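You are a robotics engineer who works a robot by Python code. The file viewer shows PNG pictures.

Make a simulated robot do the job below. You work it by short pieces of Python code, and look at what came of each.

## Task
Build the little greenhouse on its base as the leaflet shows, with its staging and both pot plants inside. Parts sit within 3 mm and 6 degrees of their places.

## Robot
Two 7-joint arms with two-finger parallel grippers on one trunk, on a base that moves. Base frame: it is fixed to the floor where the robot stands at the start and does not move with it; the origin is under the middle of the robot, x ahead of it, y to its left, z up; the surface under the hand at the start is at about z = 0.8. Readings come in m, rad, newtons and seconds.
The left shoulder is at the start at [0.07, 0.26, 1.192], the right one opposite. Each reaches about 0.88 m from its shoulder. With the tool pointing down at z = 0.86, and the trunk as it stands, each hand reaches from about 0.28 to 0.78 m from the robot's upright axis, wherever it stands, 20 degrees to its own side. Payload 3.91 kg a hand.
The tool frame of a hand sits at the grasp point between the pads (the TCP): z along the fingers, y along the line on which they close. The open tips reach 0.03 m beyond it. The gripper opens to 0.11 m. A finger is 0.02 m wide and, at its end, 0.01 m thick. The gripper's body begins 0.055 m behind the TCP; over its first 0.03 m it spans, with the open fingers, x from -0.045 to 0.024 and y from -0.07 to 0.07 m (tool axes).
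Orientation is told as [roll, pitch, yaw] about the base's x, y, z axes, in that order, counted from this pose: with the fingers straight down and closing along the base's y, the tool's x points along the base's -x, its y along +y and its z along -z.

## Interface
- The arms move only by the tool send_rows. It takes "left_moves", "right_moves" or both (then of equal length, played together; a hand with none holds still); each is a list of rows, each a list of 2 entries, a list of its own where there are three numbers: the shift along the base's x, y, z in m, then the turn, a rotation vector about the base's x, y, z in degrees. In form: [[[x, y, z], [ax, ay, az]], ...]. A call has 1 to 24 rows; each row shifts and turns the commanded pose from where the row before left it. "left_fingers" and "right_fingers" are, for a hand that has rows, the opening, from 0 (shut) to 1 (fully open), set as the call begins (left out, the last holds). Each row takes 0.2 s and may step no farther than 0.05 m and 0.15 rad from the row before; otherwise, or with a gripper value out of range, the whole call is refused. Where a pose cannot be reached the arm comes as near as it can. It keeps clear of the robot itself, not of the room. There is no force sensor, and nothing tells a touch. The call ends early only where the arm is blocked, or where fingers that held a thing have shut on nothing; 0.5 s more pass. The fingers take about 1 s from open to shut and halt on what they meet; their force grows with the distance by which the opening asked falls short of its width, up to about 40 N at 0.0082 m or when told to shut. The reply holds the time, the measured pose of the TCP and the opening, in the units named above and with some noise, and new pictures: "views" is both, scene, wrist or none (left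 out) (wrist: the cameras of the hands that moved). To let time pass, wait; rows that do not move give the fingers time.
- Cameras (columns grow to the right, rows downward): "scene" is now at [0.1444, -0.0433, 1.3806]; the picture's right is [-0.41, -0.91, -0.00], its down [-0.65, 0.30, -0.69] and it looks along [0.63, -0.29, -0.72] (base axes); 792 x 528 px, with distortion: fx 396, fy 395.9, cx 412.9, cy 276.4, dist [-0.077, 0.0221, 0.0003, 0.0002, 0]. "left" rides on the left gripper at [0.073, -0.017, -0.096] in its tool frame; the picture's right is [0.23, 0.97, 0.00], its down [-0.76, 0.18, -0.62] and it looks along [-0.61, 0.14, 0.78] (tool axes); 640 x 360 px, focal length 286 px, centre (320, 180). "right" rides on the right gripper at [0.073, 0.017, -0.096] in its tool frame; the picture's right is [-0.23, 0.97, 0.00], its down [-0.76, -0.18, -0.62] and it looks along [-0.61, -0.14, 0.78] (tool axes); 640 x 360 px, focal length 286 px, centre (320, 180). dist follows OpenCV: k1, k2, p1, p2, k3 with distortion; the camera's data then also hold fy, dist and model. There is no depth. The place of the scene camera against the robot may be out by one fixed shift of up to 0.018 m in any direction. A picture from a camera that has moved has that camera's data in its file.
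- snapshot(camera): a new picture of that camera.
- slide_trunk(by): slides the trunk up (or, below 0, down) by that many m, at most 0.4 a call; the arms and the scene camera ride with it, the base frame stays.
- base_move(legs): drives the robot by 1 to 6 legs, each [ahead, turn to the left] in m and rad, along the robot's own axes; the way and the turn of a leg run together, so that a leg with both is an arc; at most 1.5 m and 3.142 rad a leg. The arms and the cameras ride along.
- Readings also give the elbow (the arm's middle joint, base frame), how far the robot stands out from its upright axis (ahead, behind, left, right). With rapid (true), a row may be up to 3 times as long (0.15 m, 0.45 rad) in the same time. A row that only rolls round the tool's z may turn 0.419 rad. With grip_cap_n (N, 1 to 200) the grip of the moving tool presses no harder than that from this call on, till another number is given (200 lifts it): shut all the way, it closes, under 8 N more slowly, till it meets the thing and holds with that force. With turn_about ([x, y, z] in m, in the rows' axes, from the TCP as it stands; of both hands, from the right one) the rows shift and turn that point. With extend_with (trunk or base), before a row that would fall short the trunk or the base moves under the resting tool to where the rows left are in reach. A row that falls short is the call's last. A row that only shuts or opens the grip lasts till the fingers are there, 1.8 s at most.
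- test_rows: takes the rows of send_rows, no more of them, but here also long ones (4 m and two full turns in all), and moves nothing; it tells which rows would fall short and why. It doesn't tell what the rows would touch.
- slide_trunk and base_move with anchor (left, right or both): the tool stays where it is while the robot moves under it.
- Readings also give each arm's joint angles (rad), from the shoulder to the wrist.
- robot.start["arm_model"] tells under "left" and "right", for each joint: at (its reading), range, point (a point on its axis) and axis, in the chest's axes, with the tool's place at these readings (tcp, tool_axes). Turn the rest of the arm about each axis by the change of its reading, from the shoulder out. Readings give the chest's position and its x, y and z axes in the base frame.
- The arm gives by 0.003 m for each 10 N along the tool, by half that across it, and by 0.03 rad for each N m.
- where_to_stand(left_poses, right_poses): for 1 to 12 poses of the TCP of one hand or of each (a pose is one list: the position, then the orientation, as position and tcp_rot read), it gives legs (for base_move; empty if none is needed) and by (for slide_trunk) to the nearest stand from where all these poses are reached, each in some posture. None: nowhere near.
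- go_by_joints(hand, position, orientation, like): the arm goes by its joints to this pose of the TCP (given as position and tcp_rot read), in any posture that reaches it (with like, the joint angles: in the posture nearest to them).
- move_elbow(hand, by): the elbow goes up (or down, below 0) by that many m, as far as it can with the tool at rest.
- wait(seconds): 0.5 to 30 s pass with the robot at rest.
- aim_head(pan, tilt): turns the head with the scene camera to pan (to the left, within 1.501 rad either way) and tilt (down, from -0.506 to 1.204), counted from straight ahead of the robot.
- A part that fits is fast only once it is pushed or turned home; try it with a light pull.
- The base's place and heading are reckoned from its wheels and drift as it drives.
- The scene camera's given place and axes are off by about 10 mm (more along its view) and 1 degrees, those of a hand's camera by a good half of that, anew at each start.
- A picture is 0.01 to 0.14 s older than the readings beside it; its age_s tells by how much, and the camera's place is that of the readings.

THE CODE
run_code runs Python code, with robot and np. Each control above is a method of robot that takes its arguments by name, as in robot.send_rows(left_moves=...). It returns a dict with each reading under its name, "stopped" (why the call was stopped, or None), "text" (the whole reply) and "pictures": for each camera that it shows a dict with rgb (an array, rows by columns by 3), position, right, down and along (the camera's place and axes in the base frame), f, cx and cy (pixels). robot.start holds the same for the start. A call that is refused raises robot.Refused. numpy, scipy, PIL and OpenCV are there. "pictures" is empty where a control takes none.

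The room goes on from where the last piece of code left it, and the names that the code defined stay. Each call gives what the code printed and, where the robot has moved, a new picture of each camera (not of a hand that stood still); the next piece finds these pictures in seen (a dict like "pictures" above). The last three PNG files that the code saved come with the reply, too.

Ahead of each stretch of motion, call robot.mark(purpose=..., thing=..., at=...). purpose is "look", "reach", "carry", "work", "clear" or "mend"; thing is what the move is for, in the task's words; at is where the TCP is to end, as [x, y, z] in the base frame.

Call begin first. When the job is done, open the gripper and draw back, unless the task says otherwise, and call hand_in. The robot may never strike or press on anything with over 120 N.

Request:
begin()

```text
The code runs in /workdir/runs/start0.
t: 0.0
left_position: [0.4548, -0.0481, 1.152]
left_tcp_rot: [-0.001, -0.001, -0.002]
left_opening: 0.11
left_joint angles: [2.494, -0.176, -2.135, 1.602, -0.752, 0.88, -2.82]
left_elbow: [0.3039, 0.1675, 1.4749]
right_position: [0.4441, -0.4823, 1.1518]
right_tcp_rot: [-0.001, -0.001, 0.0]
right_opening: 0.1102
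right_joint angles: [-0.368, 2.367, 0.361, 1.794, -1.243, 0.677, 2.208]
right_elbow: [0.1951, -0.5147, 1.4408]
trunk travel left (down, up): [-0.702, 0.238]
robot x, y, heading: [-0.0003, 0.0015, 0.004]
stands out: [0.506, 0.284, 0.326, 0.599]
chest position: [0.0005, -0.0003, 1.1927]
chest axes: [[1.0, 0.0, -0.0001], [0.0, 1.0, 0.0002], [0.0001, -0.0002, 1.0]]
head pan, tilt: [-0.428, 0.803]
at 0 s; pictures: scene, right, left
```

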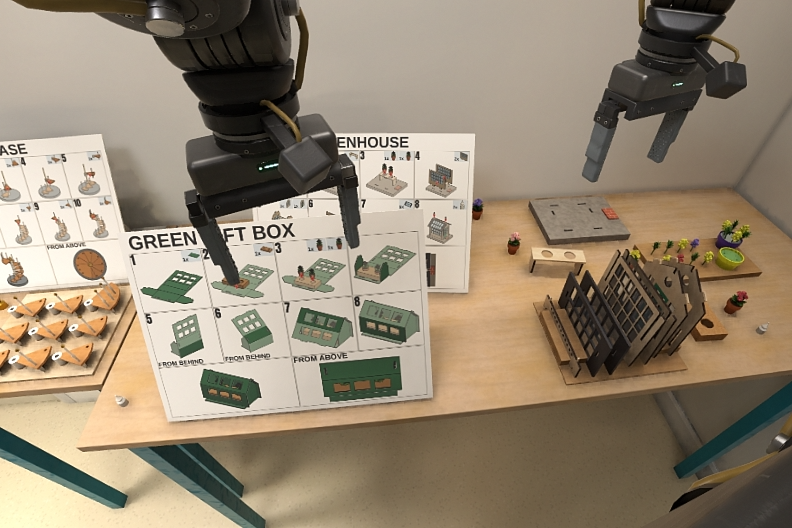

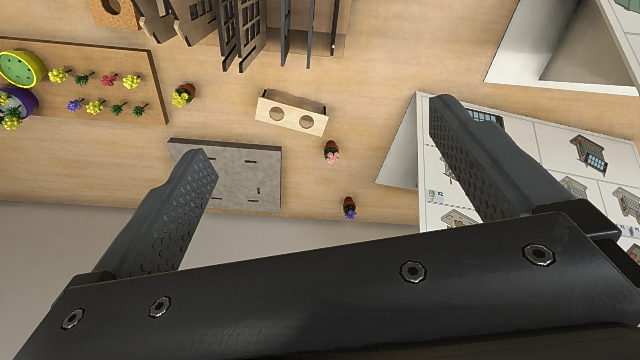

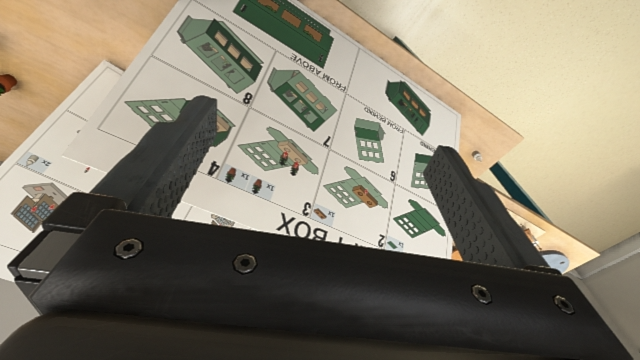

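```python
from PIL import Image
import cv2, os
print(robot.start.keys())
print(robot.start['text'])
print(robot.start['arm_model'])
for k,v in robot.start['pictures'].items():
    print(k,{a:(b if a!='rgb' else b.shape) for a,b in v.items()})
def save(p,name,box=None,s=1):
    im=Image.fromarray(p['rgb'] if isinstance(p,dict) else p)
    if box: im=im.crop(box)
    if s!=1: im=im.resize((int(im.width*s),int(im.height*s)),Image.LANCZOS)
    im.save(name)
P0=robot.start['pictures']
save(P0['scene'],'a.png',(460,170,792,410),4)
save(P0['right'],'b.png',None,2)
save(P0['scene'],'c.png',(240,120,500,310),4)
```

```text
dict_keys(['stopped', 'text', 't', 'left_position', 'left_tcp_rot', 'left_opening', 'left_joint angles', 'left_elbow', 'right_position', 'right_tcp_rot', 'right_opening', 'right_joint angles', 'right_elbow', 'trunk travel left (down, up)', 'robot x, y, heading', 'stands out', 'chest position', 'chest axes', 'head pan, tilt', 'pictures', 'arm_model'])
t: 0.0
left_position: [0.4548, -0.0481, 1.152]
left_tcp_rot: [-0.001, -0.001, -0.002]
left_opening: 0.11
left_joint angles: [2.494, -0.176, -2.135, 1.602, -0.752, 0.88, -2.82]
left_elbow: [0.3039, 0.1675, 1.4749]
right_position: [0.4441, -0.4823, 1.1518]
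right_tcp_rot: [-0.001, -0.001, 0.0]
right_opening: 0.1102
right_joint angles: [-0.368, 2.367, 0.361, 1.794, -1.243, 0.677, 2.208]
right_elbow: [0.1951, -0.5147, 1.4408]
trunk travel left (down, up): [-0.702, 0.238]
robot x, y, heading: [-0.0003, 0.0015, 0.004]
stands out: [0.506, 0.284, 0.326, 0.599]
chest position: [0.0005, -0.0003, 1.1927]
chest axes: [[1.0, 0.0, -0.0001], [0.0, 1.0, 0.0002], [0.0001, -0.0002, 1.0]]
head pan, tilt: [-0.428, 0.803]
{'left': {'at': [2.49355, -0.17575, -2.13489, 1.60308, -0.75259, 0.87982, -2.81993], 'range': [[-1.15192, 2.96706], [-0.40143, 2.56563], [-2.56563, 2.56563], [0.03491, 2.51327], [-1.46608, 1.46608], [-2.00713, 2.00713], [-3.00197, 3.00197]], 'point': [[0.0698, 0.1881, 0.0], [0.0698, 0.2604, 0.0], [0.1373, 0.2406, 0.0891], [0.3051, 0.1686, 0.2834], [0.3977, -0.0294, 0.1993], [0.4543, -0.0482, 0.1499], [0.4543, -0.0482, 0.0949]], 'axis': [[0.0, -1.0, 0.0002], [-0.7973, 0.0001, 0.6035], [-0.5943, 0.1746, -0.7851], [0.7302, 0.5264, -0.4356], [-0.6048, 0.2014, -0.7705], [0.3157, 0.9489, 0.0002], [0.0001, -0.0002, 1.0]], 'slides': [False, False, False, False, False, False, False], 'tcp': [0.4543, -0.0482, -0.0401], 'tool_axes': [[-1.0, -0.0005, 0.0001], [-0.0005, 1.0, 0.0002], [-0.0001, 0.0002, -1.0]]}, 'right': {'at': [-0.36879, 2.36684, 0.36146, 1.7935, -1.24267, 0.67701, 2.20854], 'range': [[-1.15192, 2.96706], [-0.40143, 2.56563], [-2.56563, 2.56563], [0.03491, 2.51327], [-1.46608, 1.46608], [-2.00713, 2.00713], [-3.00197, 3.00197]], 'point': [[0.0698, -0.1875, 0.0001], [0.0698, -0.2599, 0.0001], [0.0991, -0.3392, 0.0758], [0.1971, -0.5166, 0.2492], [0.4159, -0.443, 0.2103], [0.4449, -0.4821, 0.1499], [0.4449, -0.4821, 0.0949]], 'axis': [[0.0, -1.0, 0.0002], [-0.9328, 0.0001, 0.3604], [0.2576, -0.6993, 0.6668], [-0.0941, 0.6686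, 0.7376], [0.4636, -0.6262, 0.6268], [0.8037, 0.595, 0.0001], [0.0003, -0.0003, -1.0]], 'slides': [False, False, False, False, False, False, False], 'tcp': [0.4449, -0.4821, -0.0401], 'tool_axes': [[-1.0, 0.0005, -0.0003], [0.0005, 1.0, -0.0003], [0.0003, -0.0003, -1.0]]}}
scene {'position': array([ 0.1444, -0.0433,  1.3806]), 'right': array([-4.150e-01, -9.098e-01, -2.000e-04]), 'down': array([-0.6545,  0.2987, -0.6945]), 'along': array([ 0.6319, -0.2882, -0.7195]), 'f': 396.0, 'cx': 412.9, 'cy': 276.4, 'fy': 395.9, 'dist': array([-0.077 ,  0.0221,  0.0003,  0.0002,  0.    ]), 'model': 'radial', 'age_s': 0.022, 'rgb': (528, 792, 3)}
right {'position': array([ 0.3734, -0.466 ,  1.2465]), 'right': array([2.272e-01, 9.738e-01, 1.000e-04]), 'down': array([ 0.7608, -0.1775,  0.6242]), 'along': array([ 0.608 , -0.1418, -0.7813]), 'f': 286.1, 'cx': 320.0, 'cy': 180.0, 'age_s': 0.048, 'rgb': (360, 640, 3)}
left {'position': array([ 0.383 , -0.0656,  1.2508]), 'right': array([-0.2263,  0.974 ,  0.0024]), 'down': array([0.7622, 0.1755, 0.6231]), 'along': array([ 0.6065,  0.1428, -0.7821]), 'f': 286.1, 'cx': 320.0, 'cy': 180.0, 'age_s': 0.046, 'rgb': (360, 640, 3)}
at 0 s; pictures: a.png, b.png, c.png
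```

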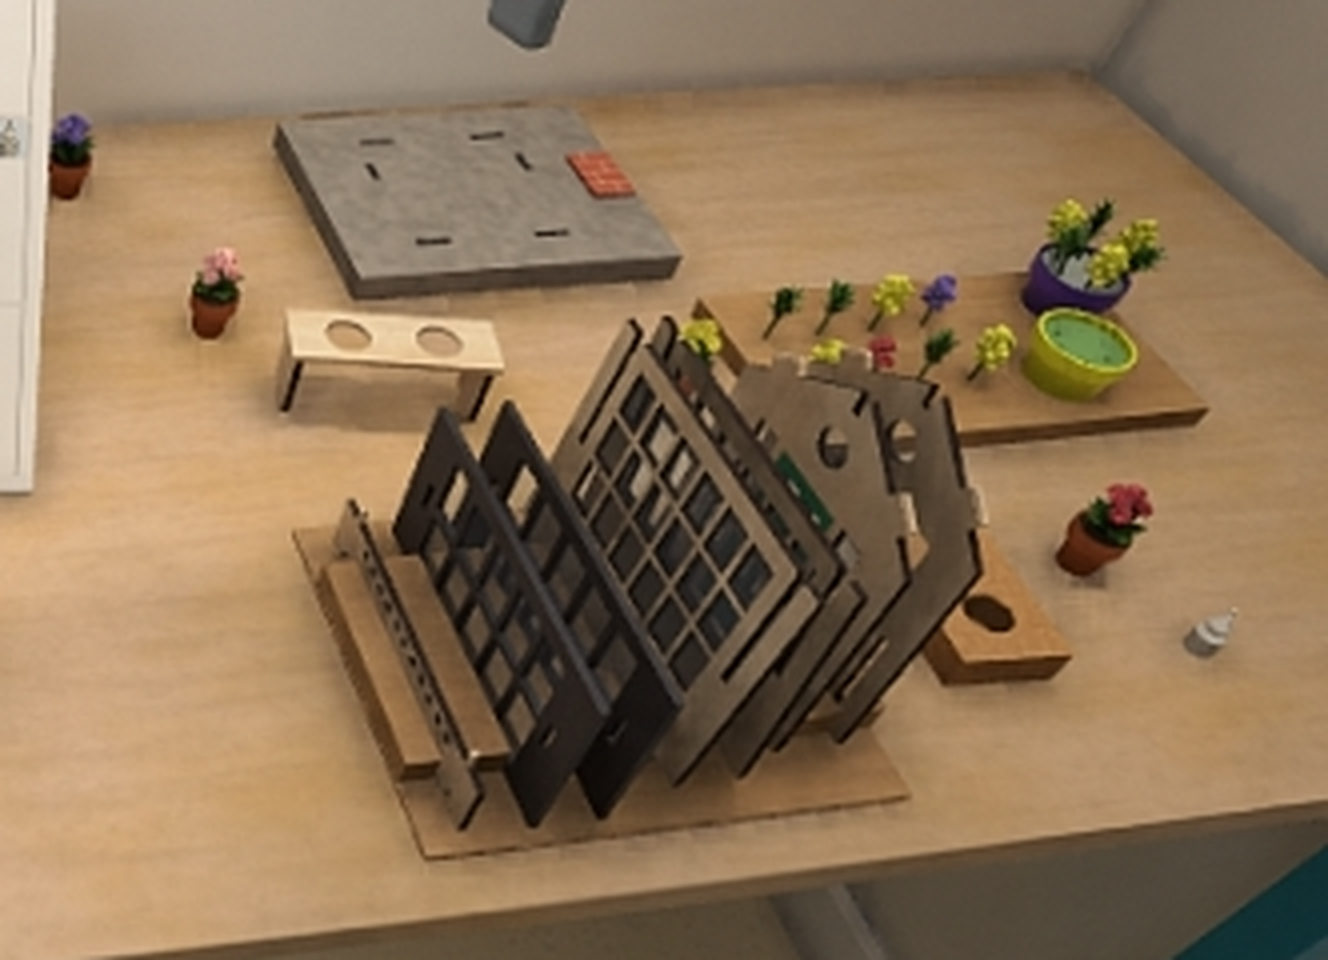

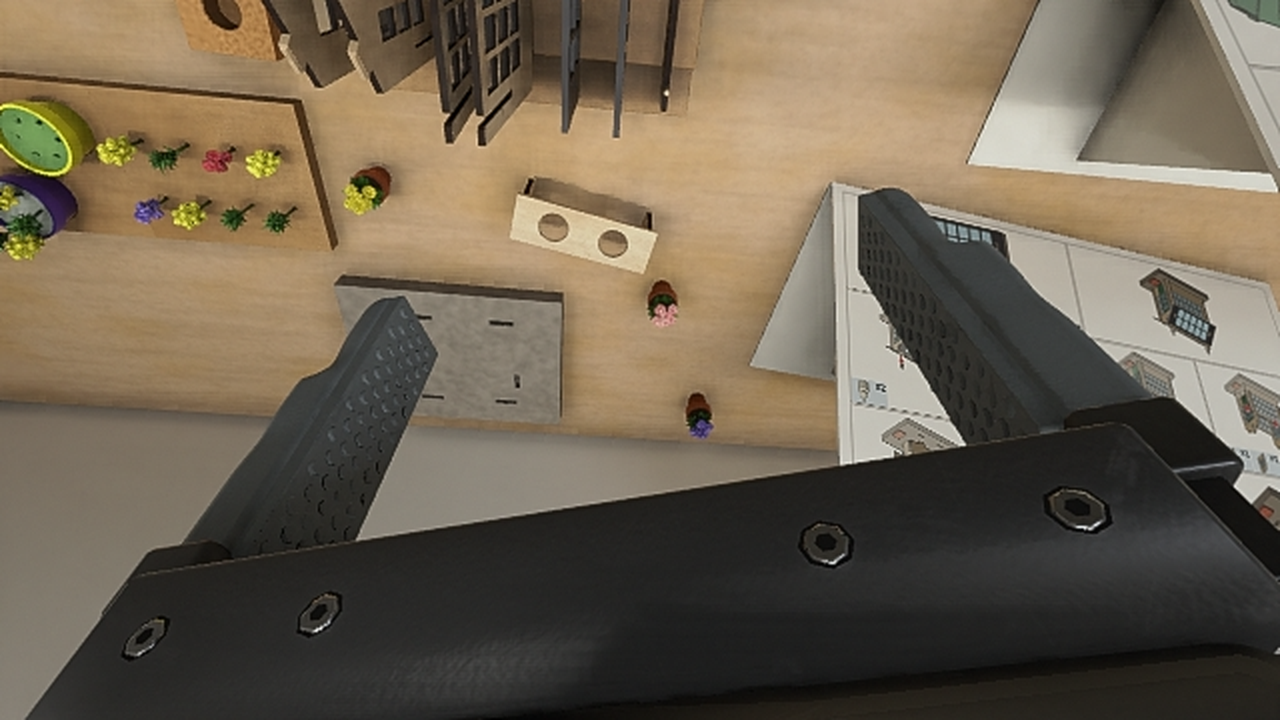

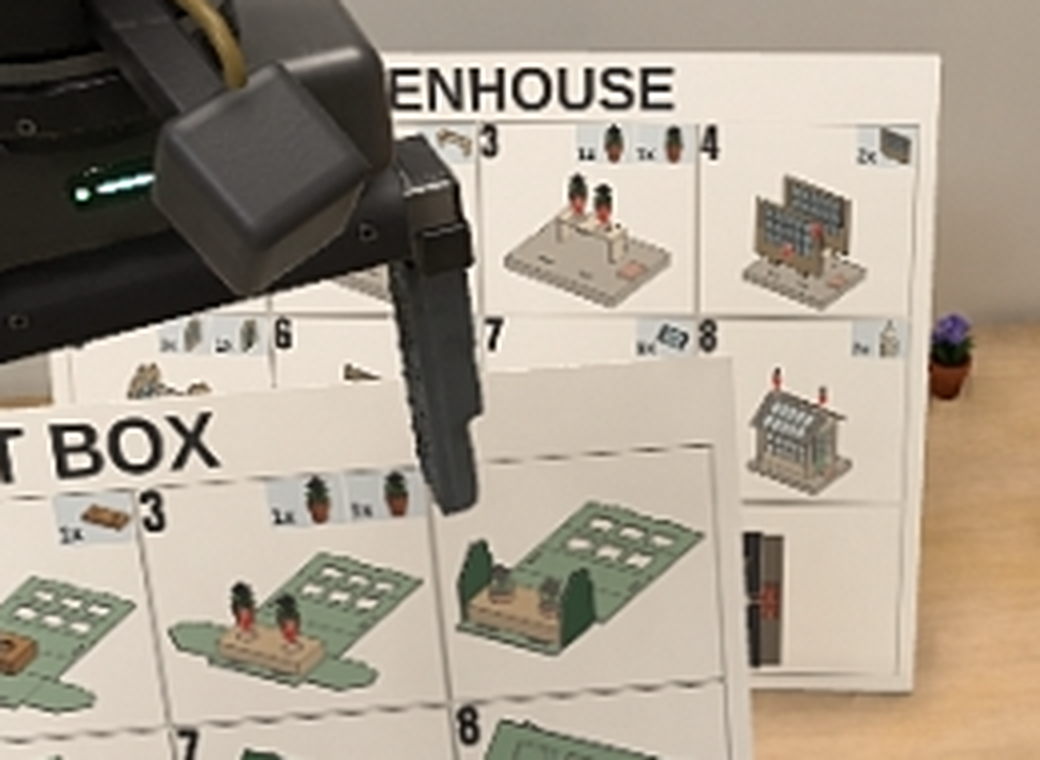

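```python
from scipy.spatial.transform import Rotation as Rot
from scipy.optimize import least_squares
np.set_printoptions(precision=4,suppress=True,linewidth=150)
def KD(p):
    K=np.array([[p['f'],0,p['cx']],[0,p.get('fy',p['f']),p['cy']],[0,0,1.]])
    D=np.array(p.get('dist',np.zeros(5)),float)
    return K,D
def Rc(p):
    R=np.array([p['right'],p['down'],p['along']],float).T
    u,s,vt=np.linalg.svd(R); return u@vt
def ray(p,uv):
    K,D=KD(p)
    n=cv2.undistortPointsIter(np.array([[uv]],float),K,D,None,None,(cv2.TERM_CRITERIA_COUNT|cv2.TERM_CRITERIA_EPS,50,1e-9))[0,0] if hasattr(cv2,'undistortPointsIter') else cv2.undistortPoints(np.array([[uv]],float),K,D)[0,0]
    d=Rc(p)@np.array([n[0],n[1],1.]); return np.array(p['position'],float),d/np.linalg.norm(d)
def onz(p,uv,z):
    o,d=ray(p,uv); return o+d*(z-o[2])/d[2]
def proj(p,X):
    K,D=KD(p); X=np.atleast_2d(np.array(X,float))
    c=(X-p['position'])@Rc(p)
    x=c[:,0]/c[:,2]; y=c[:,1]/c[:,2]; r2=x*x+y*y
    k=1+D[0]*r2+D[1]*r2**2+D[4]*r2**3
    xd=x*k+2*D[2]*x*y+D[3]*(r2+2*x*x); yd=y*k+D[2]*(r2+2*y*y)+2*D[3]*x*y
    return np.c_[K[0,0]*xd+K[0,2],K[1,1]*yd+K[1,2]]
def tri(obs):
    A=np.zeros((3,3));b=np.zeros(3);rs=[]
    for p,uv in obs:
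        o,d=ray(p,uv);M=np.eye(3)-np.outer(d,d);A+=M;b+=M@o;rs.append((o,M))
    X=np.linalg.solve(A,b); return X,[round(float(np.linalg.norm(M@(X-o))),4) for o,M in rs]
S=P0['scene'];R_=P0['right']
sc=lambda u,v:(460+u/4,170+v/4)
rc=lambda u,v:(u/2,v/2)
for n,a,b in [('base near-left top',sc(358,280),rc(563,300)),('base far-left top',sc(277,122),rc(560,418)),('base near right',sc(682,256),rc(336,285)),
  ('staging',sc(288,311),rc(643,273)),('stag2',sc(504,371),rc(518,194)),('leaflet corner',(468,292),rc(833,183)),('rack',sc(293,531),rc(688,113)),('tray',sc(697,300),rc(333,250))]:
    print(n,tri([(S,a),(R_,b)]))
for n,uv in [('finial L',(121,403)),('finial R',(761,331)),('purple',(477,218)),('pink',(513,253)),('red',(730,312)),('table corner',(78,449)),('table far right',(731,187)),('giftbox L',(168,421)),('giftbox R',(433,398)),('gh R',(468,292)),('table edge',(791,372))]:
    print(n,onz(S,uv,0.8))
```

```text
base near-left top (array([ 0.6292, -0.599 ,  0.8056]), [0.003, 0.003])
base far-left top (array([ 0.7691, -0.6465,  0.8084]), [0.0022, 0.0022])
base near right (array([ 0.5736, -0.7986,  0.7962]), [0.0021, 0.0021])
staging (array([ 0.5984, -0.5181,  0.8386]), [0.0043, 0.0043])
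stag2 (array([ 0.5164, -0.5943,  0.8344]), [0.0021, 0.0021])
leaflet corner (array([ 0.5754, -0.3567,  0.7996]), [0.0038, 0.0038])
rack (array([ 0.4989, -0.4599,  0.796 ]), [0.0026, 0.0026])
tray (array([ 0.5453, -0.7869,  0.7882]), [0.001, 0.001])
finial L [0.5918 0.2697 0.8   ]
finial R [ 0.2528 -0.8124  0.8   ]
purple [ 0.7671 -0.4954  0.8   ]
pink [ 0.6284 -0.503   0.8   ]
red [ 0.3096 -0.799   0.8   ]
table corner [0.5363 0.3277 0.8   ]
table far right [ 0.6022 -1.2196  0.8   ]
giftbox L [0.5288 0.1983 0.8   ]
giftbox R [ 0.3981 -0.1938  0.8   ]
gh R [ 0.5706 -0.3567  0.8   ]
table edge [ 0.1731 -0.7763  0.8   ]
at 0 s; pictures: none, as the robot has not moved
```

```python
def snap(cam,n=1):
    ps=[robot.snapshot(camera=cam)['pictures'][cam] for i in range(n)]
    p=dict(ps[-1]); p['rgb']=np.clip(np.mean([q['rgb'].astype(float) for q in ps],0)+.5,0,255).astype(np.uint8)
    for k in ['position','right','down','along']: p[k]=np.mean([q[k] for q in ps],0)
    return p
r=robot.snapshot(camera='scene'); print(r.keys()); print(r['text'])
S=snap('scene',4);R_=snap('right',4);L_=snap('left',4)
def crop(p,box,s):
    im=Image.fromarray(p['rgb'] if isinstance(p,dict) else p).crop(box); return im.resize((int(im.width*s),int(im.height*s)),Image.BICUBIC)
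def hcat(ims,name):
    W=sum(i.width for i in ims);H=max(i.height for i in ims);o=Image.new('RGB',(W,H));x=0
    for i in ims:o.paste(i,(x,0));x+=i.width
    o.save(name)
hcat([crop(S,(100,380,140,420),10),crop(S,(742,308,782,348),10),crop(L_,(457,137,497,177),10)],'a.png')
crop(R_,(400,80,640,260),5).rotate(180).save('b.png')
crop(S,(0,120,200,400),4).save('c.png')
```

```text
dict_keys(['stopped', 'text', 'taken', 'pictures'])
taken
at 0 s; pictures: a.png, b.png, c.png
```

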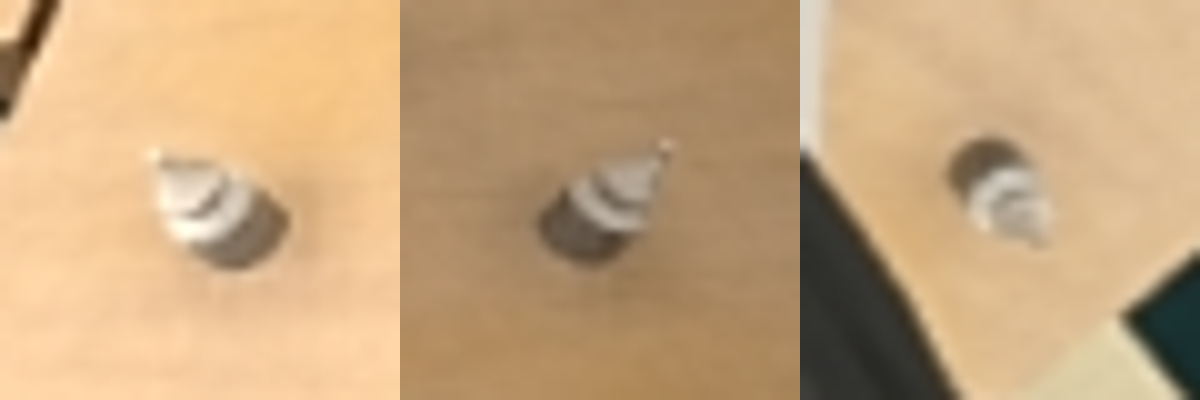

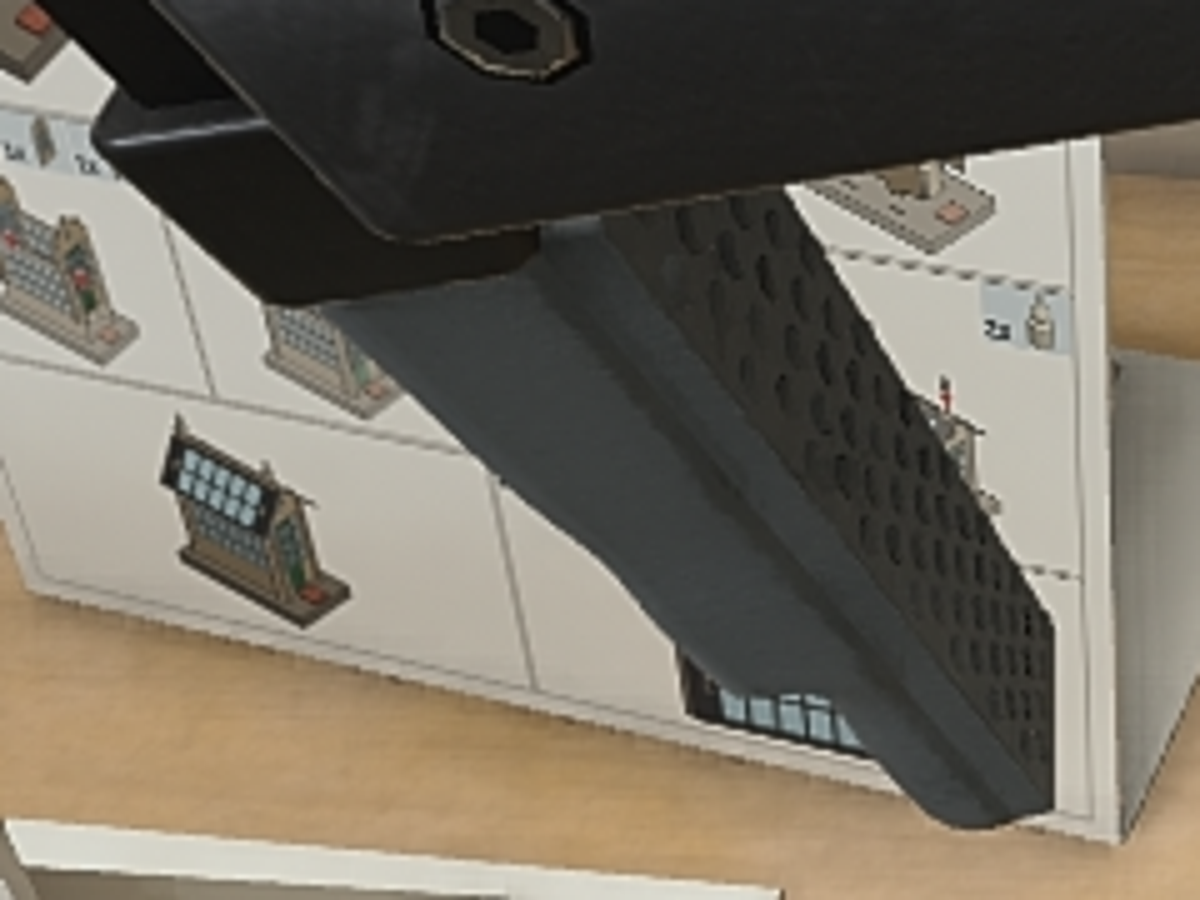

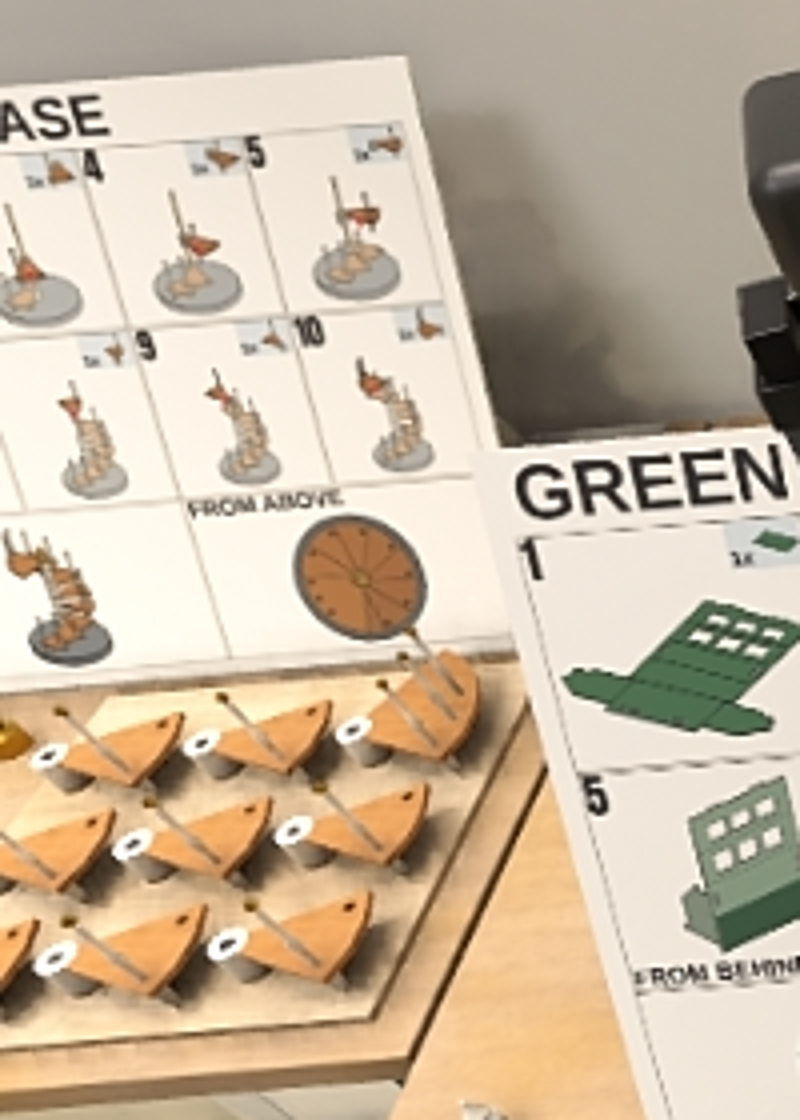

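```python
print('gift TR',tri([(S,(422.5,209)),(L_,(62,156))]))
print('GH BR',tri([(S,(468,292.5)),(L_,(105,61)),(R_,(416.5,91.5))]))
print('finial L',tri([(S,(123.5,402.5)),(L_,(476,154.5))]))
print('table corner',tri([(S,(78,447)),(L_,(524,140))]))
print('gift BR',tri([(S,(433,398)),(L_,(196,-10))]))
for uv in [(655,397),(700,470),(672,392),(716,463)]: print('skirting',onz(S,uv,0.0),onz(S,uv,0.08))
for uv in [(735,187),(790,108)]:
    o,d=ray(S,uv); print('corner az',np.degrees(np.arctan2(d[1],d[0])))
for z in [1.0,1.03,1.06,1.09]: print(z,onz(S,(475,134),z),onz(S,(118,233),z))
crop(L_,(0,0,640,360),2).save('a.png')
crop(S,(560,340,792,528),4).save('b.png')
```

```text
gift TR (array([ 0.571 , -0.2544,  1.0354]), [0.0038, 0.0038])
GH BR (array([ 0.5799, -0.3563,  0.7946]), [0.0066, 0.0042, 0.0027])
finial L (array([0.592 , 0.2684, 0.8125]), [0.0103, 0.0103])
table corner (array([0.5456, 0.334 , 0.8092]), [0.0124, 0.0124])
gift BR (array([ 0.4823, -0.2566,  0.6221]), [0.0166, 0.0166])
skirting [ 0.3854 -1.1749  0.    ] [ 0.3714 -1.1093  0.08  ]
skirting [ 0.118  -1.1051  0.    ] [ 0.1195 -1.0436  0.08  ]
skirting [ 0.3708 -1.2532  0.    ] [ 0.3577 -1.1831  0.08  ]
skirting [ 0.1089 -1.1762  0.    ] [ 0.1109 -1.1105  0.08  ]
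corner az -69.11397038699482
corner az -69.33226713424651
1.0 [ 0.8004 -0.4847  1.    ] [0.7561 0.1845 1.    ]
1.03 [ 0.7487 -0.4499  1.03  ] [0.7079 0.1666 1.03  ]
1.06 [ 0.6969 -0.4151  1.06  ] [0.6597 0.1486 1.06  ]
1.09 [ 0.6452 -0.3803  1.09  ] [0.6114 0.1307 1.09  ]
at 0 s; pictures: a.png, b.png
```

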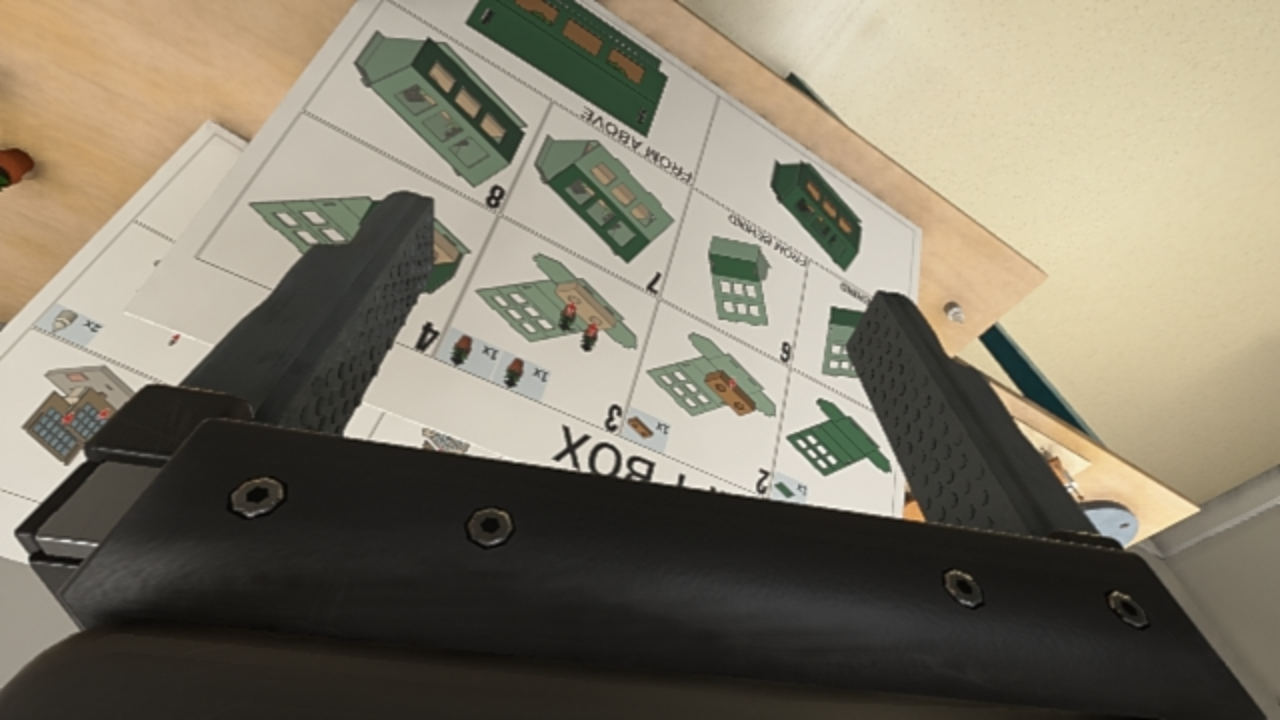

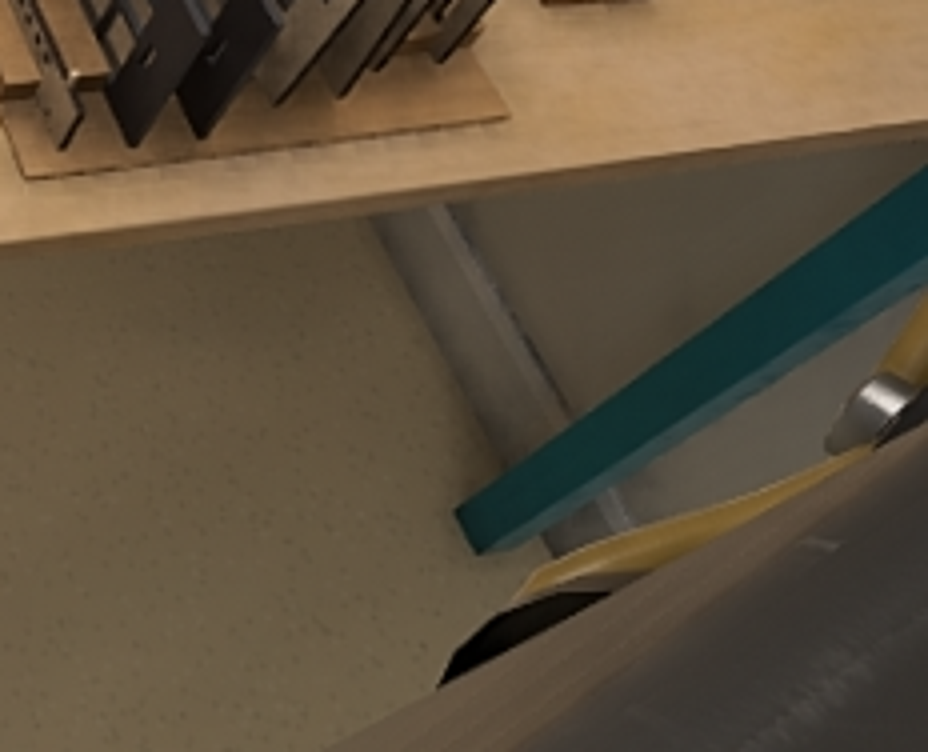

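```python
for i in range(4):
    p=robot.snapshot(camera='left')['pictures']['left']; print(repr(p['position']),p['along'],p['age_s'], p['position'].tolist())
print(robot.start['left_position'],type(robot.start['left_position']))
print([m for m in dir(robot) if not m.startswith('_')])
R0=np.diag([-1.,1,-1])
def rpy2R(rpy): return Rot.from_euler('xyz',rpy).as_matrix()@R0
def R2rpy(R): return Rot.from_matrix(R@R0.T).as_euler('xyz')
def Rz(d): return Rot.from_euler('z',d,degrees=True).as_matrix()
def Ry(d): return Rot.from_euler('y',d,degrees=True).as_matrix()
def Rx(d): return Rot.from_euler('x',d,degrees=True).as_matrix()
for h in ['left','right']:
    p=P0[h];R=rpy2R(robot.start[h+'_tcp_rot']);t=np.array(robot.start[h+'_position'])
    print(h,R.T@(p['position']-t),R.T@Rc(p))
```

```text
array([ 0.383 , -0.0656,  1.2508]) [ 0.6065  0.1428 -0.7821] 0.046 [0.383, -0.0656, 1.2508]
array([ 0.383 , -0.0656,  1.2508]) [ 0.6065  0.1428 -0.7821] 0.046 [0.383, -0.0656, 1.2508]
array([ 0.383 , -0.0656,  1.2508]) [ 0.6065  0.1428 -0.7821] 0.046 [0.383, -0.0656, 1.2508]
array([ 0.383 , -0.0656,  1.2508]) [ 0.6065  0.1428 -0.7821] 0.046 [0.383, -0.0656, 1.2508]
[0.4548, -0.0481, 1.152] <class 'list'>
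['Refused', 'start']
left [ 0.0717 -0.0177 -0.0989] [[ 0.2282 -0.7625 -0.6054]
 [ 0.9736  0.1764  0.1448]
 [-0.0036 -0.6225  0.7826]]
right [ 0.0706  0.0162 -0.0948] [[-0.2272 -0.7614 -0.6071]
 [ 0.9738 -0.1782 -0.141 ]
 [-0.0008 -0.6233  0.782 ]]
at 0 s; pictures: none, as the robot has not moved
```

```python
from scipy.spatial.transform import Slerp
import pickle
CMD={h:[np.array(robot.start[h+'_position']),rpy2R([0,0,0])] for h in ['left','right']}
LAST=dict(robot.start); DB=[]
def rec(r,tag=''):
    global LAST
    LAST={**LAST,**{k:v for k,v in r.items() if k!='pictures'}}
    for c,p in r.get('pictures',{}).items():
        p=dict(p);p['cam']=c;p['tag']=tag;p['rd']={k:v for k,v in LAST.items() if k not in('pictures','text','arm_model')}
        p['cmd']={h:[CMD[h][0].copy(),CMD[h][1].copy()] for h in CMD}
        p['id']=len(DB);DB.append(p)
    return r
rec(robot.start,'start')
def meas(h,rd=None):
    rd=rd or LAST
    return np.array(rd[h+'_position']),rpy2R(rd[h+'_tcp_rot'])
def rv(R): return Rot.from_matrix(R).as_rotvec()
def ex(v): return Rot.from_rotvec(v).as_matrix()
def lerp(a,b,t): return (a[0]+(b[0]-a[0])*t, ex(rv(b[1]@a[1].T)*t)@a[1])
def dense(start,wps,blend=0.04):
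    pts=[(np.array(start[0],float),start[1])]+[(np.array(w[0],float),w[1]) for w in wps]
    out=[pts[0]];cur=pts[0]
    for i in range(1,len(pts)):
        if i<len(pts)-1:
            b=blend[i-1] if hasattr(blend,'__len__') else blend
            l1=np.linalg.norm(pts[i][0]-pts[i-1][0]);l2=np.linalg.norm(pts[i+1][0]-pts[i][0])
            A=lerp(pts[i],pts[i-1],min(.5,b/max(l1,1e-6)));B=lerp(pts[i],pts[i+1],min(.5,b/max(l2,1e-6)))
            out+=[lerp(cur,A,t) for t in np.linspace(0,1,41)[1:]]
            out+=[lerp(lerp(A,pts[i],t),lerp(pts[i],B,t),t) for t in np.linspace(0,1,21)[1:]];cur=B
        else: out+=[lerp(cur,pts[i],t) for t in np.linspace(0,1,41)[1:]]
    return out
def plan(start,wps,step=0.04,astep=0.125,blend=0.04,n=None,ease=True):
    d=dense(start,wps,blend)
    s=np.r_[0,np.cumsum([max(np.linalg.norm(b[0]-a[0])/step,np.linalg.norm(rv(b[1]@a[1].T))/astep)+1e-9 for a,b in zip(d,d[1:])])]
    if n is None: n=max(1,int(np.ceil(s[-1]-1e-3+(1 if ease and s[-1]>2 else 0))))
    w=np.ones(n)
    if ease and n>3: w[0]=.6;w[-1]=.4
    ts=np.cumsum(w)/w.sum()*s[-1];P=[d[0]]
    for t in ts:
        i=min(max(np.searchsorted(s,t)-1,0),len(d)-2);P.append(lerp(d[i],d[i+1],(t-s[i])/(s[i+1]-s[i])))
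    rows=[[(b[0]-a[0]).tolist(),np.degrees(rv(b[1]@a[1].T)).tolist()] for a,b in zip(P,P[1:])]
    return rows,P
def status(h):
    p,R=meas(h);print(h,'pos',p,'rpy',np.degrees(LAST[h+'_tcp_rot']).round(1),'open',LAST[h+'_opening'],'err mm',((p-CMD[h][0])*1000).round(1),'deg',np.degrees(rv(R@CMD[h][1].T)).round(2),'t',LAST['t'])
def go(h,wps,fingers=None,views='none',tag='',kw={},quiet=False,**k):
    rows,P=plan(CMD[h],wps,**k)
    nc=int(np.ceil(len(rows)/24));idx=np.linspace(0,len(rows),nc+1).round().astype(int)
    for a,b in zip(idx,idx[1:]):
        A={h+'_moves':rows[a:b],**kw}
        if fingers is not None: A[h+'_fingers']=float(np.clip(fingers/0.11,0,1))
        if b==len(rows) and views!='none':A['views']=views
        r=robot.send_rows(**A);CMD[h]=[P[b][0].copy(),P[b][1].copy()];rec(r,tag)
        if r['stopped']:
            print('STOPPED',r['stopped']);print(r['text']);status(h);raise RuntimeError('stopped')
    if not quiet: status(h)
    return r
def test(h,wps,**k):
    rows,P=plan(CMD[h],wps,**k)
    if len(rows)>24: k['n']=24;rows,P=plan(CMD[h],wps,**k)
    r=robot.test_rows(**{h+'_moves':rows});print(len(rows),r['text']);return r
TH=-18.2
def T(u,v,z): return Rz(TH)@np.array([u,v,z])
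def toT(X): return np.array(X)@Rz(TH)
def ori(yaw,pitch=0,roll=0): return Rz(yaw)@Ry(-pitch)@Rx(roll)@R0   # pitch>0: fingers lean forward
w1=(T(0.685,-0.02,1.11),ori(-38,17))
print(toT(CMD['left'][0]),w1[0])
test('left',[w1])
```

```text
[0.4471 0.0964 1.152 ] [ 0.6445 -0.2329  1.11  ]
8 left hand would fall short: row 2, 3, 4, 5, 6, 7, 8 (row 2: the arm would meet the robot's body; short by 0.017 m and 0.052 rad; no clear posture reaches the last pose from here; it does with the tool turned by [-0.314, -0.419, 0.0] rad about the base axes; with extend_with the robot looks for a place from which the rows are in reach)
at 0 s; pictures: scene
```

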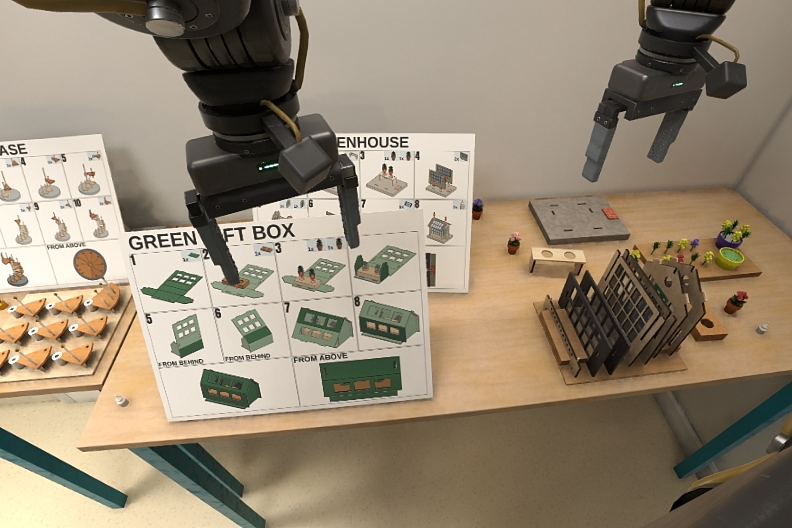

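```python
AM=robot.start['arm_model']
def fk(h,q,allp=False):
    m=AM[h];R=np.eye(3);t=np.zeros(3);pts=[];axs=[]
    for i in range(7):
        a=np.array(m['axis'][i]);a/=np.linalg.norm(a);p=np.array(m['point'][i])
        pts.append(R@p+t);axs.append(R@a)
        Ri=ex(a*(q[i]-m['at'][i]));t=R@(p-Ri@p)+t;R=R@Ri
    tcp=R@np.array(m['tcp'])+t;Rt=R@np.array(m['tool_axes']).T
    return (tcp,Rt,np.array(pts),np.array(axs)) if allp else (tcp,Rt)
def ik(h,pos,R,q0,chest=None,it=60,margin=0.03):
    if chest is None: chest=(np.array(LAST['chest position']),np.array(LAST['chest axes']).T)
    p=chest[1].T@(pos-chest[0]);Rg=chest[1].T@R;q=np.array(q0,float);rg=np.array(AM[h]['range']);lo=rg[:,0]+margin;hi=rg[:,1]-margin
    for k in range(it):
        t,Rt,pts,axs=fk(h,q,True);e=np.r_[p-t,0.2*rv(Rg@Rt.T)]
        if np.linalg.norm(e)<2e-4:break
        J=np.r_[np.cross(axs,t-pts).T,0.2*axs.T]
        dq=J.T@np.linalg.solve(J@J.T+1e-4*np.eye(6),e)
        bl=((q<=lo)&(dq<0))|((q>=hi)&(dq>0))
        if bl.any(): J[:,bl]=0;dq=J.T@np.linalg.solve(J@J.T+1e-4*np.eye(6),e)
        dq*=min(1,0.3/max(np.abs(dq).max(),1e-9));q=np.clip(q+dq,lo,hi)
    return q,np.linalg.norm(e)
for h,w in [('left',(T(0.68,0.08,1.12),ori(-38,22))),('left',(T(0.68,0.14,1.12),ori(-38,22))),('left',(T(0.68,0.03,1.12),ori(-45,30))),('right',(T(0.69,-0.07,1.11),ori(-10,17))),('right',(T(0.70,0.05,1.11),ori(-10,17)))]:
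    print(ik(h,*w,LAST[h+'_joint angles']));test(h,[w])
```

```text
(array([ 2.307 , -0.3714, -2.5356,  1.1697, -0.1812,  0.5775, -2.972 ]), np.float64(0.08915170738060309))
8 left hand would fall short: row 3, 4, 5, 6, 7, 8 (row 3: the arm would meet the robot's body; short by 0.023 m and 0.07 rad; the last pose is in reach with the trunk moved by 0.15 m; with extend_with the robot looks for a place from which the rows are in reach)
(array([ 2.3141, -0.35  , -2.5356,  1.14  , -0.299 ,  0.6749, -2.972 ]), np.float64(0.11479563356046621))
8 left hand would fall short: row 3, 4, 5, 6, 7, 8 (row 3: the arm would meet the robot's body; short by 0.01 m and 0.035 rad; another posture of the arm reaches the last pose; with extend_with the robot looks for a place from which the rows are in reach)
(array([ 2.3097, -0.3714, -2.5356,  1.1974, -0.0406,  0.4705, -2.972 ]), np.float64(0.09303051332477569))
9 left hand would fall short: row 3, 4, 5, 6, 7, 8, 9 (row 3: the arm would meet the robot's body; short by 0.014 m and 0.052 rad; the last pose is in reach with the trunk moved by 0.1 m; with extend_with the robot looks for a place from which the rows are in reach)
(array([-1.1219,  2.5356,  1.3762,  1.5448, -1.4361,  0.091 ,  2.6732]), np.float64(0.017449009806982628))
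8 right hand would fall short: row 7, 8 (row 7: joint 2, 5 at its end (1 is at the shoulder); short by 0.01 m and 0.017 rad; another posture of the arm reaches the last pose; with extend_with the robot looks for a place from which the rows are in reach)
(array([-1.1219,  2.5356,  1.5075,  1.6783, -1.4361,  0.0474,  2.8149]), np.float64(0.10808005682248913))
11 right hand would fall short: row 7, 8, 9, 10, 11 (row 7: joint 2, 5 at its end (1 is at the shoulder); short by 0.026 m and 0.017 rad; another posture of the arm reaches the last pose; with extend_with the robot looks for a place from which the rows are in reach)
at 0 s; pictures: scene
```

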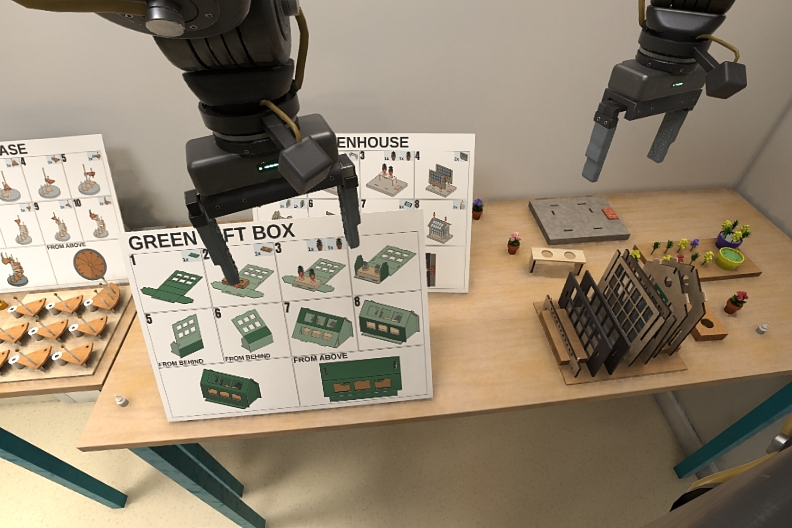

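```python
def camnom(h):
    s=1 if h=='left' else -1
    t=np.array([0.073,-0.017*s,-0.096]);R=np.array([[0.2275*s,0.9738,0],[-0.7615,0.178*s,-0.623],[-0.6066,0.1417*s,0.782]]).T
    u,_,vt=np.linalg.svd(R);return t,u@vt
HE={h:camnom(h) for h in ['left','right']}
def hcam(h,pos,R):
    t,Rh=HE[h];C=R@Rh
    return dict(position=pos+R@t,right=C[:,0],down=C[:,1],along=C[:,2],f=286.1,cx=320.,cy=180.)
mL=np.ones((360,640),np.uint8)
cv2.fillPoly(mL,[np.array([(0,330),(10,265),(70,192),(150,125),(200,94),(218,98),(214,150),(172,218),(455,260),(422,172),(442,145),(500,190),(580,275),(640,360),(0,360)])],0)
BR=T(0.662,-0.157,0.795);TR=T(0.842,-0.192,1.035);W=T(0.08,0.413,0)
G=np.array([BR+(TR-BR)*a+W*b for a in np.linspace(.08,.88,9) for b in np.linspace(.04,.96,14)])
def vis(c):
    uv=proj(c,G);ok=(uv[:,0]>0)&(uv[:,0]<639)&(uv[:,1]>0)&(uv[:,1]<359)
    ok[ok]=mL[uv[ok,1].astype(int),uv[ok,0].astype(int)]>0
    ct=toT(c['position']);gt=toT(G)
    if ct[0]<0.622: ok&=(ct[2]+(gt[:,2]-ct[2])*(0.622-ct[0])/(gt[:,0]-ct[0]))>1.04
    return ok
res=[]
rng=np.random.default_rng(0)
for i in range(6000):
    x=[rng.uniform(.58,.72),rng.uniform(0.0,.25),rng.uniform(1.1,1.17),rng.uniform(-5,90),rng.uniform(-30,40),rng.uniform(-60,10)]
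    w=(T(*x[:3]),ori(*x[3:]));c=hcam('left',*w);ok=vis(c)
    res.append(((ok/np.linalg.norm(G-c['position'],axis=1)).mean(),ok.mean(),x))
res.sort(key=lambda a:-a[0]*a[1]);n=0
for s,o,x in res[:150]:
    q,e=ik('left',T(*x[:3]),ori(*x[3:]),LAST['left_joint angles'])
    if e<1e-3:
        print(round(s,2),round(o,2),np.round(x,3),q);test('left',[(T(*x[:3]),ori(*x[3:]))]);n+=1
        if n>7:break
```

```text
2.19 0.85 [  0.659   0.007   1.117  87.595 -24.328 -50.081] [ 2.0582 -0.3648 -1.9545  1.2286 -0.9121 -0.2983 -1.3095]
17 every row is in reach
2.09 0.87 [  0.642   0.053   1.148  72.401 -26.53  -54.841] [ 2.0575 -0.0711 -1.9003  1.5343 -0.696  -0.398  -1.5629]
16 every row is in reach
2.01 0.9 [  0.669   0.214   1.143  15.737 -27.037 -53.494] [ 1.8247  0.1703 -1.9465  0.8377 -0.3417  1.0329 -2.7142]
11 every row is in reach
2.12 0.86 [  0.685   0.037   1.159  71.913 -18.37  -51.739] [ 2.0765 -0.2207 -1.9489  1.2115 -0.7276 -0.1522 -1.7253]
15 every row is in reach
2.07 0.87 [  0.65    0.04    1.152  61.18  -18.923 -47.771] [ 2.0668 -0.0902 -1.9074  1.3727 -0.6413 -0.0683 -1.8684]
13 every row is in reach
2.04 0.87 [  0.663   0.      1.169  83.86  -29.1   -36.968] [ 2.0905 -0.2794 -1.8557  1.0975 -0.828   0.059  -1.5061]
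16 every row is in reach
2.11 0.84 [  0.646   0.019   1.122  78.766 -24.708 -53.846] [ 2.0516 -0.2379 -1.9317  1.4181 -0.8113 -0.4147 -1.412 ]
16 every row is in reach
1.95 0.9 [  0.643   0.181   1.155  11.48  -19.5   -51.514] [ 1.9101  0.1929 -1.9666  1.0421 -0.3452  0.9106 -2.7724]
10 every row is in reach
at 0 s; pictures: scene
```

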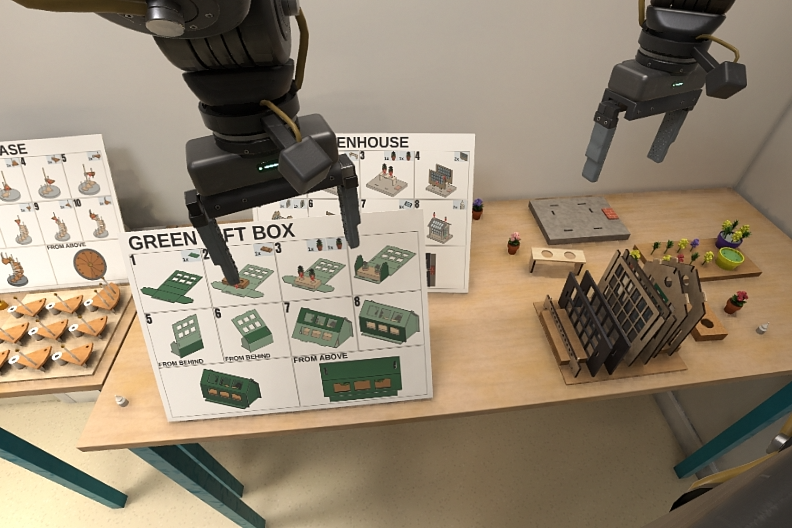

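```python
w=(T(0.655,0.045,1.14),ori(62,-19,-48))
test('left',[w])
robot.mark(purpose='look',thing='greenhouse leaflet',at=w[0].tolist())
r=go('left',[w],views='both',tag='leaflet')
print(r['text'])
p=r['pictures']['left'];t,R=meas('left');print(R.T@(p['position']-t),R.T@Rc(p))
def rectify(p,O,ex_,ey_,w,h):
    a,b=np.meshgrid(np.linspace(0,1,w),np.linspace(0,1,h))
    X=O+a.reshape(-1,1)*ex_+b.reshape(-1,1)*ey_;uv=proj(p,X).astype(np.float32)
    return cv2.remap(p['rgb'],uv[:,0].reshape(h,w),uv[:,1].reshape(h,w),cv2.INTER_CUBIC)
save(rectify(p,TR+W*1.08+(TR-BR)*.05,-W*1.16,(BR-TR)*1.1,1500,1000),'a.png')
```

```text
13 every row is in reach
left pos [ 0.6346 -0.1618  1.1401] rpy [-48.1  19.1  62.1] open 0.11 err mm [-1.7  0.   0.1] deg [-0.1  -0.02  0.13] t 3.1
t: 3.1
left_position: [0.6346, -0.1618, 1.1401]
left_tcp_rot: [-0.839, 0.333, 1.084]
left_opening: 0.11
left_joint angles: [2.049, -0.089, -1.923, 1.372, -0.632, -0.094, -1.866]
left_elbow: [0.408, 0.1985, 1.3566]
right_position: [0.4441, -0.4824, 1.1517]
right_tcp_rot: [-0.001, -0.001, 0.0]
right_opening: 0.1102
right_joint angles: [-0.37, 2.367, 0.361, 1.792, -1.243, 0.677, 2.208]
right_elbow: [0.1951, -0.5147, 1.4408]
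left joints allow a turn about the tool's z of: [1.571, -5.934]
trunk travel left (down, up): [-0.702, 0.238]
robot x, y, heading: [-0.0003, 0.0015, 0.004]
stands out: [0.703, 0.284, 0.323, 0.599]
chest position: [0.0003, -0.0001, 1.1927]
chest axes: [[1.0, 0.0, 0.0], [0.0, 1.0, 0.0001], [0.0, -0.0001, 1.0]]
head pan, tilt: [-0.428, 0.803]
[ 0.0734 -0.0207 -0.0958] [[ 0.2252 -0.7614 -0.6079]
 [ 0.9743  0.177   0.1393]
 [ 0.0015 -0.6236  0.7817]]
at 3 s; pictures: scene, left, a.png
```

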